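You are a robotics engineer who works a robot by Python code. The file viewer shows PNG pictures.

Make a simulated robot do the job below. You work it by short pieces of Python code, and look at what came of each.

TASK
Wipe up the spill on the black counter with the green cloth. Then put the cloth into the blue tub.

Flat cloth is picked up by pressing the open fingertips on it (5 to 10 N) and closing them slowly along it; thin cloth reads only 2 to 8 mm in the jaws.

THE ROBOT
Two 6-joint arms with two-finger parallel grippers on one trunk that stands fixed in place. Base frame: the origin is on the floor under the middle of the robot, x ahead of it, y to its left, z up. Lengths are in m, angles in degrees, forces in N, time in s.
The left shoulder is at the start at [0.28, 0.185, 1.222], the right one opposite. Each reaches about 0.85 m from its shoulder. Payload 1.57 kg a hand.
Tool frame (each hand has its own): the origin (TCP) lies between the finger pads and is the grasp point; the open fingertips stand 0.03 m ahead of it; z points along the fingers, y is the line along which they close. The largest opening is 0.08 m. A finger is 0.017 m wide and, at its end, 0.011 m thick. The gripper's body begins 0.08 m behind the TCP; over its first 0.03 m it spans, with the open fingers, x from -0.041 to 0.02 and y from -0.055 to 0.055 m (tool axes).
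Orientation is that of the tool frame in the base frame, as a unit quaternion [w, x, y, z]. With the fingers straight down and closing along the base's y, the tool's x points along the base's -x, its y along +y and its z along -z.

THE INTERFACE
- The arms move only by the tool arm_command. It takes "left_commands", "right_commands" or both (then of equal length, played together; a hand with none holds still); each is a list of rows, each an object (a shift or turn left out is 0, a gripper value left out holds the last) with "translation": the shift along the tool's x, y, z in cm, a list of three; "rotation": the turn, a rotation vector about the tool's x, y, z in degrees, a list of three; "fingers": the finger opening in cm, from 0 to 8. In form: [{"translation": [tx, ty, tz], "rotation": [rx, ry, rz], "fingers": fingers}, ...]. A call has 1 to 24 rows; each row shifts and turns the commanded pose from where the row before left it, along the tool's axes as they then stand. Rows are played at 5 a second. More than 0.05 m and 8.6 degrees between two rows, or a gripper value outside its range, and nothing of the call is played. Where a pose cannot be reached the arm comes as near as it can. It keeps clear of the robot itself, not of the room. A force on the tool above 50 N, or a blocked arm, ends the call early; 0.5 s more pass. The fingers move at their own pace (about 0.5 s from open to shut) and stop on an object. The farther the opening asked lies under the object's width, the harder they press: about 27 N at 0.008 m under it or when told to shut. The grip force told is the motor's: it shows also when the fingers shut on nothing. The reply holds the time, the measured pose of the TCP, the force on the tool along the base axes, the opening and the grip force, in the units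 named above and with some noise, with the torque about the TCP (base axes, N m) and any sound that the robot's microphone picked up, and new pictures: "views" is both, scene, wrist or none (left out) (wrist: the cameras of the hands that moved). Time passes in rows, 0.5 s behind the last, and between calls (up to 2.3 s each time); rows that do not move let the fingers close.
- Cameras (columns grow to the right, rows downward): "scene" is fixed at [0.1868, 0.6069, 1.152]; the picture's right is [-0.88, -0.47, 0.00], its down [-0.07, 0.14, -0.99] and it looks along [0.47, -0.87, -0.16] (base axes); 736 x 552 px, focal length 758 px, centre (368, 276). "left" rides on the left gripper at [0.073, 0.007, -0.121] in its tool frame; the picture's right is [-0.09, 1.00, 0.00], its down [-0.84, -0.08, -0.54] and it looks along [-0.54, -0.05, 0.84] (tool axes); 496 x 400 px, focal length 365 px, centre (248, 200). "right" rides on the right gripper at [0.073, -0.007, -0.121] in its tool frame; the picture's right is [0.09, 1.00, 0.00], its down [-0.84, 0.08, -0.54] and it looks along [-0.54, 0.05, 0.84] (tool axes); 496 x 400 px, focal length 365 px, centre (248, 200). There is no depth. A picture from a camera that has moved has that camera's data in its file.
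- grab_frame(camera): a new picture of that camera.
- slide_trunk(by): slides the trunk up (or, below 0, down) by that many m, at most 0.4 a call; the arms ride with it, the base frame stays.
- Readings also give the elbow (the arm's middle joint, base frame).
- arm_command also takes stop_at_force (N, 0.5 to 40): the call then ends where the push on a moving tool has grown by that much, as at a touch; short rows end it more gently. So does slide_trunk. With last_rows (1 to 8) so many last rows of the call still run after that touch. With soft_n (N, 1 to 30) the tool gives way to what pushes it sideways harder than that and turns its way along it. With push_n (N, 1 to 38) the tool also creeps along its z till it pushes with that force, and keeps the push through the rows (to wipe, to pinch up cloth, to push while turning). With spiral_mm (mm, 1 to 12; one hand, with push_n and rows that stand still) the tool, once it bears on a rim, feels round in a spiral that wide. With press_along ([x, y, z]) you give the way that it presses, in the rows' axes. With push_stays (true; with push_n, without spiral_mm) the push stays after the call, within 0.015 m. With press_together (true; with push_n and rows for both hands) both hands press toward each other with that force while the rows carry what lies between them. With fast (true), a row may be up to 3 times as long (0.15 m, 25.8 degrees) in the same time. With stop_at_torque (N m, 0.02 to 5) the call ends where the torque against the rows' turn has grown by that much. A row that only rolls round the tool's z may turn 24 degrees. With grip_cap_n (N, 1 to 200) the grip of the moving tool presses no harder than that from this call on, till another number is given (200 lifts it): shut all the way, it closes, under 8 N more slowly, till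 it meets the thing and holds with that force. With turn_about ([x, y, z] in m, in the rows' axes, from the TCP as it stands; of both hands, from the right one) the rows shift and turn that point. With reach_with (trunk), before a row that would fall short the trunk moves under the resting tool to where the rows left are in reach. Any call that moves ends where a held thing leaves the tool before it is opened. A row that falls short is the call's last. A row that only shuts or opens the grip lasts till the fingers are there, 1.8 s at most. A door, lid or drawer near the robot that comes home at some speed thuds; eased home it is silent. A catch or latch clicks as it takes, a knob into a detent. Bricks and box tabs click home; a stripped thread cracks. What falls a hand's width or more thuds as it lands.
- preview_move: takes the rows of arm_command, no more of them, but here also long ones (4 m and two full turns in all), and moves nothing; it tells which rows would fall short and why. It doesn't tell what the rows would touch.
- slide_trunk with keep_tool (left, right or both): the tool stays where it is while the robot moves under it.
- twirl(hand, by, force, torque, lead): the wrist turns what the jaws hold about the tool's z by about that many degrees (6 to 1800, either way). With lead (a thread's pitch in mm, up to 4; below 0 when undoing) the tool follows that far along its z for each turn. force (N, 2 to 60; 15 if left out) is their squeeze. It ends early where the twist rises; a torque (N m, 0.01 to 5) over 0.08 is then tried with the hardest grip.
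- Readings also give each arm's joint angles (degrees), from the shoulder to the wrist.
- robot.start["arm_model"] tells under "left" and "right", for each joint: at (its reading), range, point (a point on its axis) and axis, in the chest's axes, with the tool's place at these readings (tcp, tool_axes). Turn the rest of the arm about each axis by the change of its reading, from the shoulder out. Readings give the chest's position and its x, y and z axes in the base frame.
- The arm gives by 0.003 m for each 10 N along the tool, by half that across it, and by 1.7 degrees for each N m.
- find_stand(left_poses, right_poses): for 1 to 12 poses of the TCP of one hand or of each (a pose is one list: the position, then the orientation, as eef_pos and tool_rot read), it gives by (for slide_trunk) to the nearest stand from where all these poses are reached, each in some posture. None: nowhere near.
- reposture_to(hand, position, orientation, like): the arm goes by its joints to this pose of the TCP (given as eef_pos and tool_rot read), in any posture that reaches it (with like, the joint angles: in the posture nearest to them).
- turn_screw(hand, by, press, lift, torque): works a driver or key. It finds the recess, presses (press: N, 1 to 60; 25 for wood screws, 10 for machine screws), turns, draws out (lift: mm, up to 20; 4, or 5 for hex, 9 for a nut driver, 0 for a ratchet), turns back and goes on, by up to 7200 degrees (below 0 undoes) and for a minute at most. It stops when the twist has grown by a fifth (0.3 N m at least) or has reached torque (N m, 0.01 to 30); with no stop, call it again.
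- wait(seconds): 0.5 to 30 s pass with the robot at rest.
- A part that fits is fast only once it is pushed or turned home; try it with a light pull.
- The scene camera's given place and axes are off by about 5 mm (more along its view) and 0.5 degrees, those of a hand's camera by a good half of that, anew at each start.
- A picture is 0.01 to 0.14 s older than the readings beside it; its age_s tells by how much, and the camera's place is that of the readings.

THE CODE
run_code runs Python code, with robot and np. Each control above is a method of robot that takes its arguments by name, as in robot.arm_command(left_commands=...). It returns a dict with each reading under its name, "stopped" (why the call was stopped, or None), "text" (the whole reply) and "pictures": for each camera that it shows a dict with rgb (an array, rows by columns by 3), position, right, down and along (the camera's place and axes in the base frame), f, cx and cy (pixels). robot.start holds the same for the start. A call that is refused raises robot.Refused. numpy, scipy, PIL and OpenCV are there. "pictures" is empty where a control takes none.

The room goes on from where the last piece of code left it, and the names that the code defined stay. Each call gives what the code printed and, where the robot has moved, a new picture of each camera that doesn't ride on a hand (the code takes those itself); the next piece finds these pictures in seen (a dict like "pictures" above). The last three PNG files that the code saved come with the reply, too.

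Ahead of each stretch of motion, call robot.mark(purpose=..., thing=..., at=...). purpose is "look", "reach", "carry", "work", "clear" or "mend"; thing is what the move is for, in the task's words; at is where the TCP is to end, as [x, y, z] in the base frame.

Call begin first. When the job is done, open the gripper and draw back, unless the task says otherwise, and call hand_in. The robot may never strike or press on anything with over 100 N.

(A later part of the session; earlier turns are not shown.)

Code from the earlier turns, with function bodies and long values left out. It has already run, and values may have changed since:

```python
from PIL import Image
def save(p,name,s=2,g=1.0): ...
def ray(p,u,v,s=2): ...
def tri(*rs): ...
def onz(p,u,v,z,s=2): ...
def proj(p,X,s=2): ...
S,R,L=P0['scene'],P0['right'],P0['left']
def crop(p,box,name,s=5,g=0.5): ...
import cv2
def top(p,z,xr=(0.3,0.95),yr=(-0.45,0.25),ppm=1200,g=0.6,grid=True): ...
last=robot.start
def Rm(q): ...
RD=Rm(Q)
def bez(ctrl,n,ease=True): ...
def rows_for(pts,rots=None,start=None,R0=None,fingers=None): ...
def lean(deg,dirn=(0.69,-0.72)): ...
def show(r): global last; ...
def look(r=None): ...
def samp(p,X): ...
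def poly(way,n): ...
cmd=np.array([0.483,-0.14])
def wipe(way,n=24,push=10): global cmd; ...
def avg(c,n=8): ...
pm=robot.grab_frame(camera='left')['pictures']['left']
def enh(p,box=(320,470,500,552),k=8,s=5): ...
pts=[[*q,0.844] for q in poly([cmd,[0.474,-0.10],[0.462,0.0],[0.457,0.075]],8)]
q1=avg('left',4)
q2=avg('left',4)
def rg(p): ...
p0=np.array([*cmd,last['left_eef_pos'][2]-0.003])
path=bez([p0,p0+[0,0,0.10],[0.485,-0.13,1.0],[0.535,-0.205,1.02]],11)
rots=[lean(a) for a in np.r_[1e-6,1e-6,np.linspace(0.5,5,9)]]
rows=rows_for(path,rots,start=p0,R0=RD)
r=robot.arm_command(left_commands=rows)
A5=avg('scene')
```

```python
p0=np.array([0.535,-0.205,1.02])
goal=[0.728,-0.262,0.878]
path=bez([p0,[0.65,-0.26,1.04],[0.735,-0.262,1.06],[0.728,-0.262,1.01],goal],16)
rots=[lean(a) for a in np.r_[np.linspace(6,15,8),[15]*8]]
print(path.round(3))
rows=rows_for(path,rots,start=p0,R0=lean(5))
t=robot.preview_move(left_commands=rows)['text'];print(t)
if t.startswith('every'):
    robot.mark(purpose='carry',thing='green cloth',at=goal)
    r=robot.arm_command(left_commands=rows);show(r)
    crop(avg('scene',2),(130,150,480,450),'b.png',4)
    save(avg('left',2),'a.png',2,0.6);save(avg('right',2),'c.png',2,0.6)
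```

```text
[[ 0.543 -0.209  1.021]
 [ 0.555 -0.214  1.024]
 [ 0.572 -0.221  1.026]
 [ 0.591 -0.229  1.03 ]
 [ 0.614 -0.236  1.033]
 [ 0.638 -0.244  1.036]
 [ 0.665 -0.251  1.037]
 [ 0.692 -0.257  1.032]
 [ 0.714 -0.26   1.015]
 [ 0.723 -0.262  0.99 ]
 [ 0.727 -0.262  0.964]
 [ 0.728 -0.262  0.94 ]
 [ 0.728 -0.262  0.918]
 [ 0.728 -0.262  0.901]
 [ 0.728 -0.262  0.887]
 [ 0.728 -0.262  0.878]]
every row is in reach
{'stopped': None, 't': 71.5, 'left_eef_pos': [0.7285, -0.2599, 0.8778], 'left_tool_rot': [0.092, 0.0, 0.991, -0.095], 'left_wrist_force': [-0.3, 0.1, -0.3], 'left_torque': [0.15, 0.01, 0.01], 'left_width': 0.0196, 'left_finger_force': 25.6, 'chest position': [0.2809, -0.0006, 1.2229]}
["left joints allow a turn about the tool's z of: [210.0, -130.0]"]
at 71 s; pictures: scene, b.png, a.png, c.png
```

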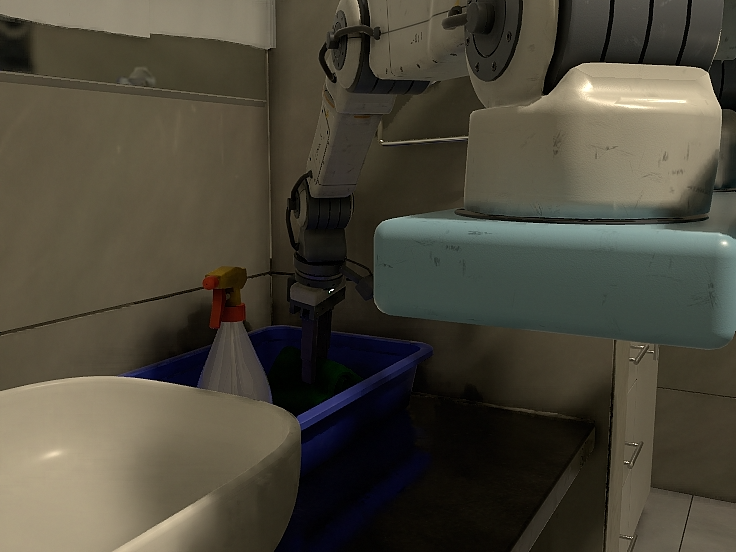

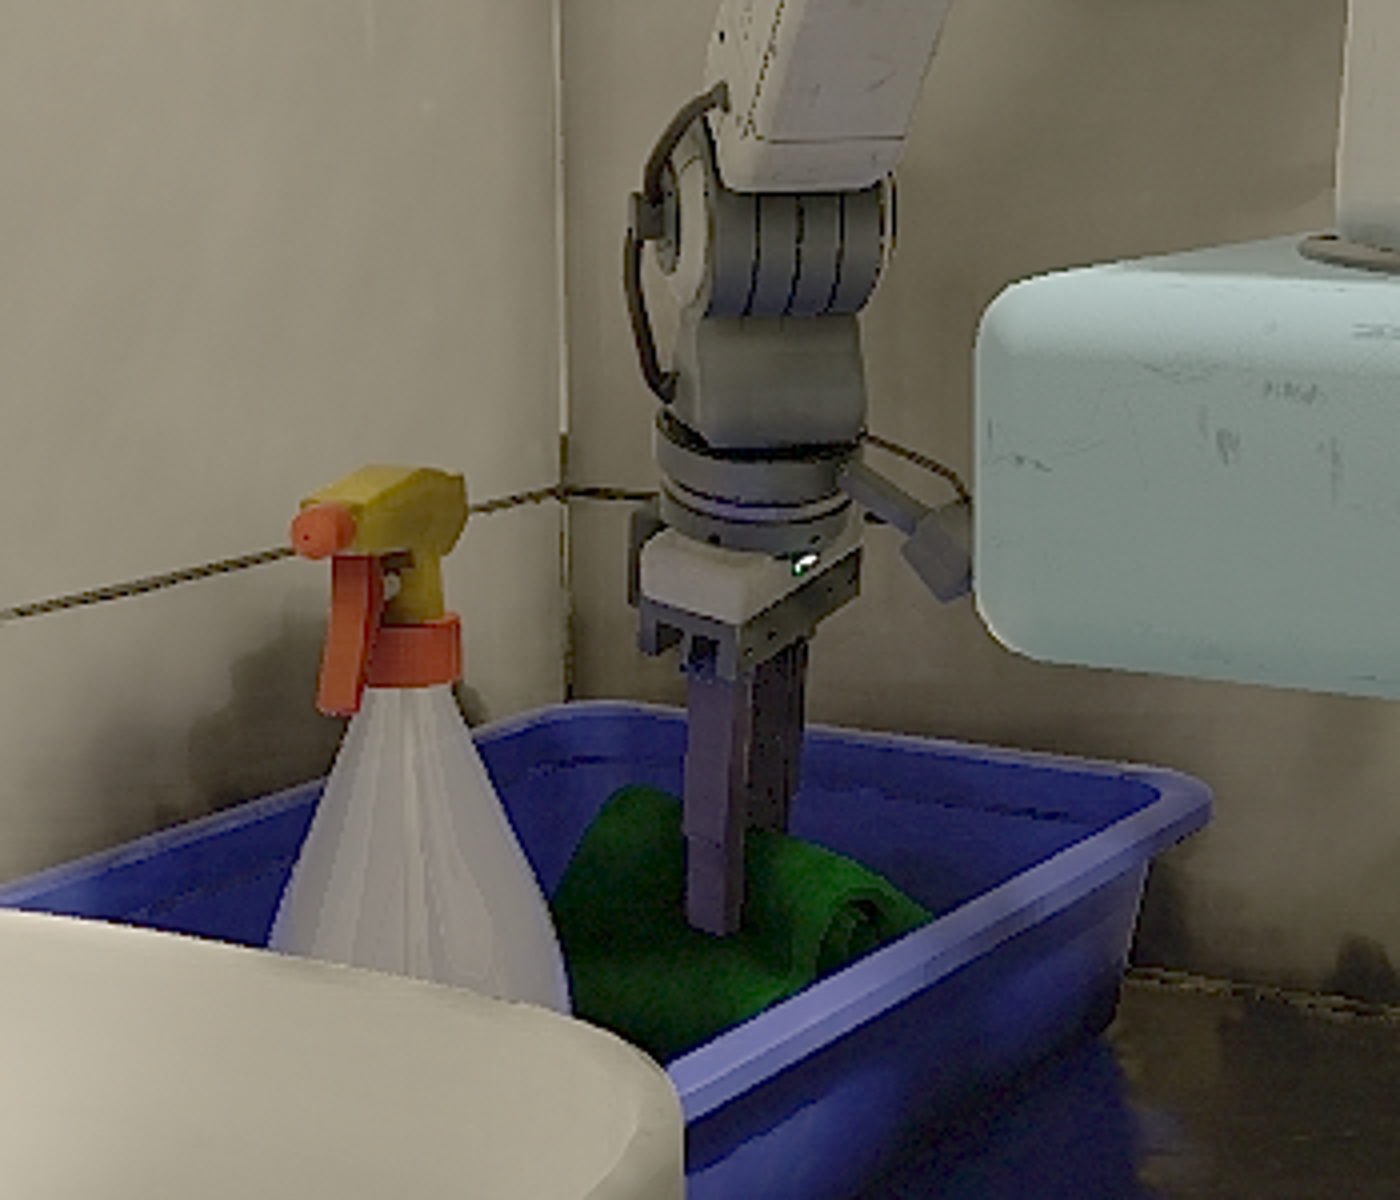

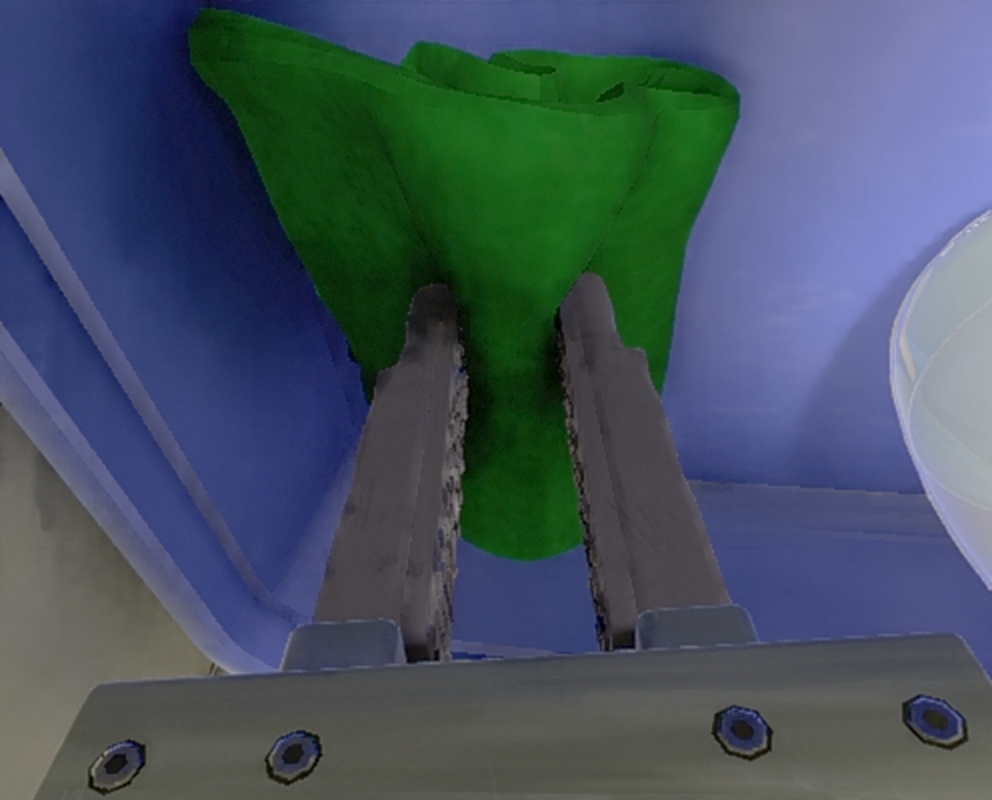

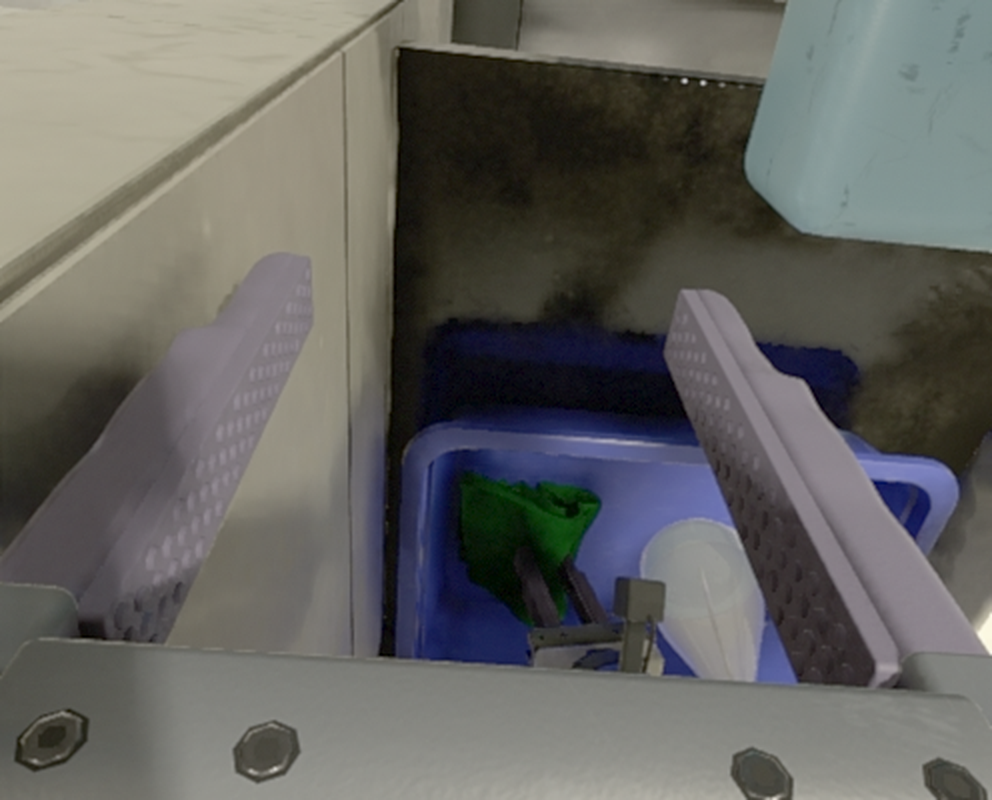

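```python
g=np.array(goal);g2=g+[0,0,-0.015]
end=[0.62,-0.19,1.07]
back=bez([g2,g2+[-0.018,0.018,0.10],[0.68,-0.235,1.03],end],10)
pts=[g+[0,0,-0.009],g2,g2,g2,g2]+list(back)
fing=[0,2.5,4.5,6.5,8]+[8]*10
rots=[lean(15)]*5+[lean(a) for a in np.r_[[15]*4,np.linspace(14,8,6)]]
rows=rows_for(pts,rots,start=g,R0=lean(15),fingers=fing)
t=robot.preview_move(left_commands=rows)['text'];print(t)
if t.startswith('every'):
    robot.mark(purpose='clear',thing='green cloth',at=end)
    r=robot.arm_command(left_commands=rows);show(r)
    crop(avg('scene',4),(130,230,620,552),'b.png',3)
    save(avg('left',2),'a.png',2,0.6);save(avg('right',2),'c.png',2,0.6)
```

```text
every row is in reach
{'stopped': None, 't': 75.4, 'left_eef_pos': [0.6196, -0.1873, 1.0683], 'left_tool_rot': [0.051, 0.0, 0.997, -0.051], 'left_wrist_force': [0.0, -0.2, -0.6], 'left_torque': [-0.02, 0.02, 0.02], 'left_width': 0.0795, 'left_finger_force': 0.1, 'chest position': [0.281, -0.0005, 1.2228]}
["left joints allow a turn about the tool's z of: [220.0, -120.0]"]
at 75 s; pictures: scene, b.png, a.png, c.png
```

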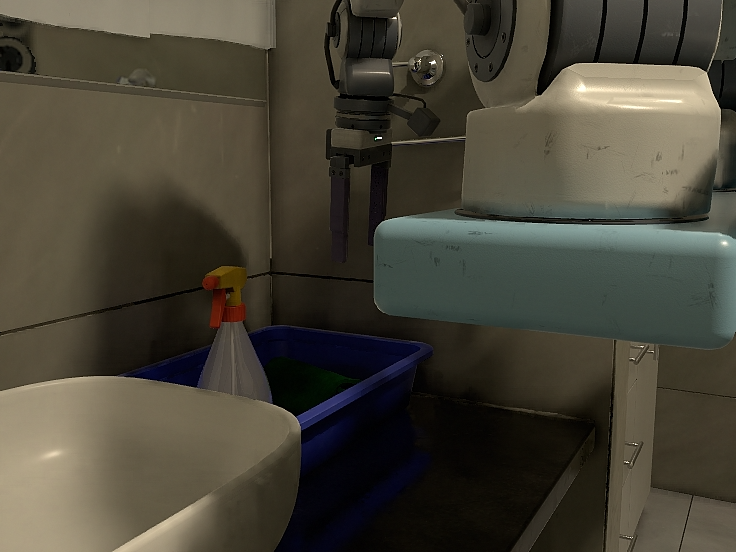

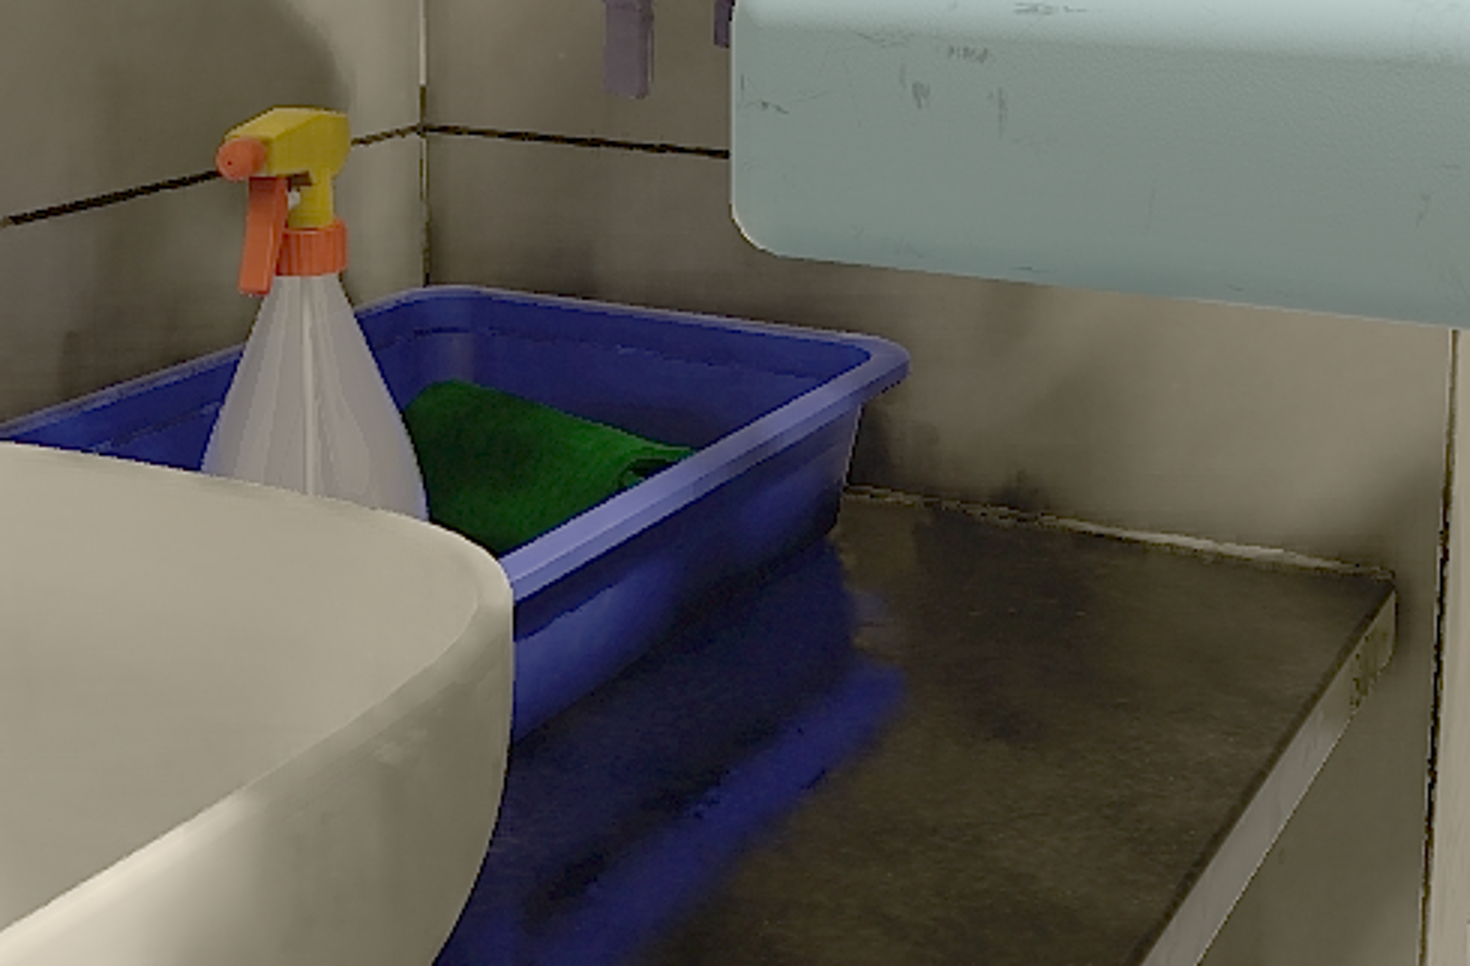

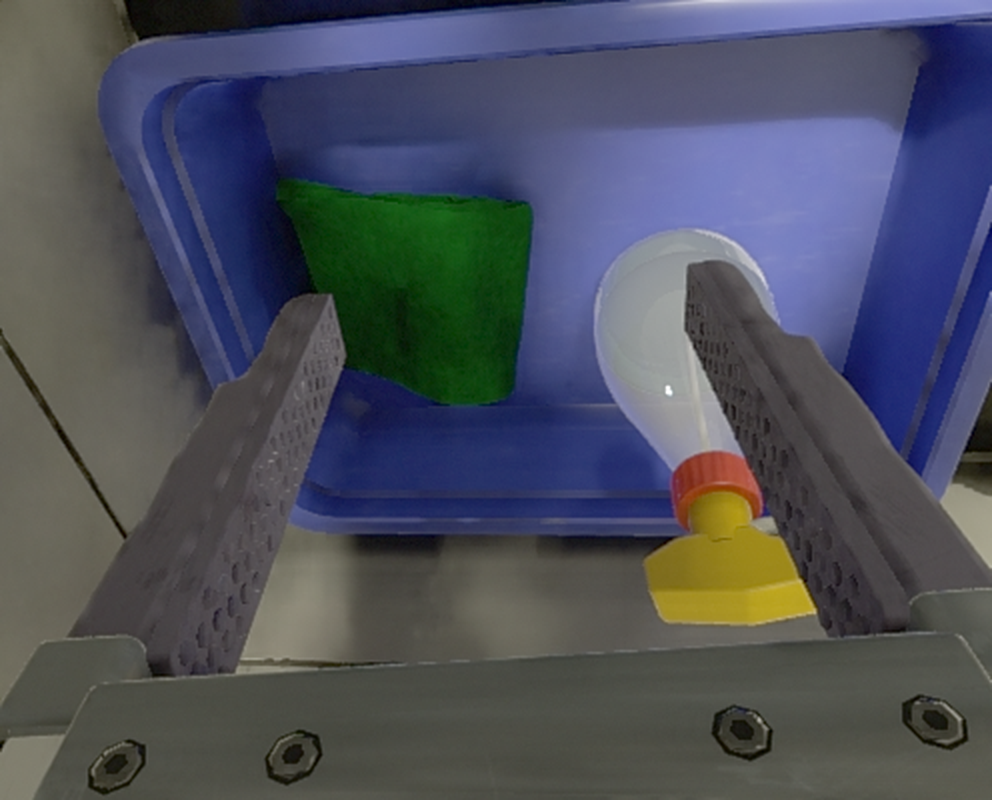

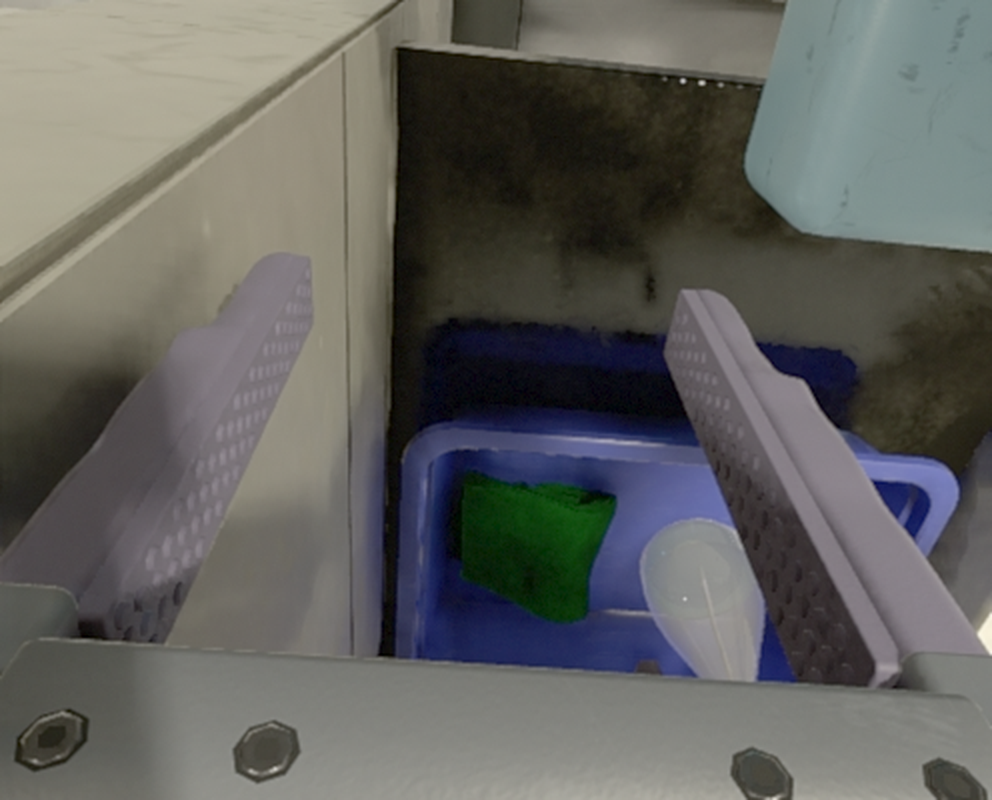

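Request:
hand_in()

```text
Handed in.
```

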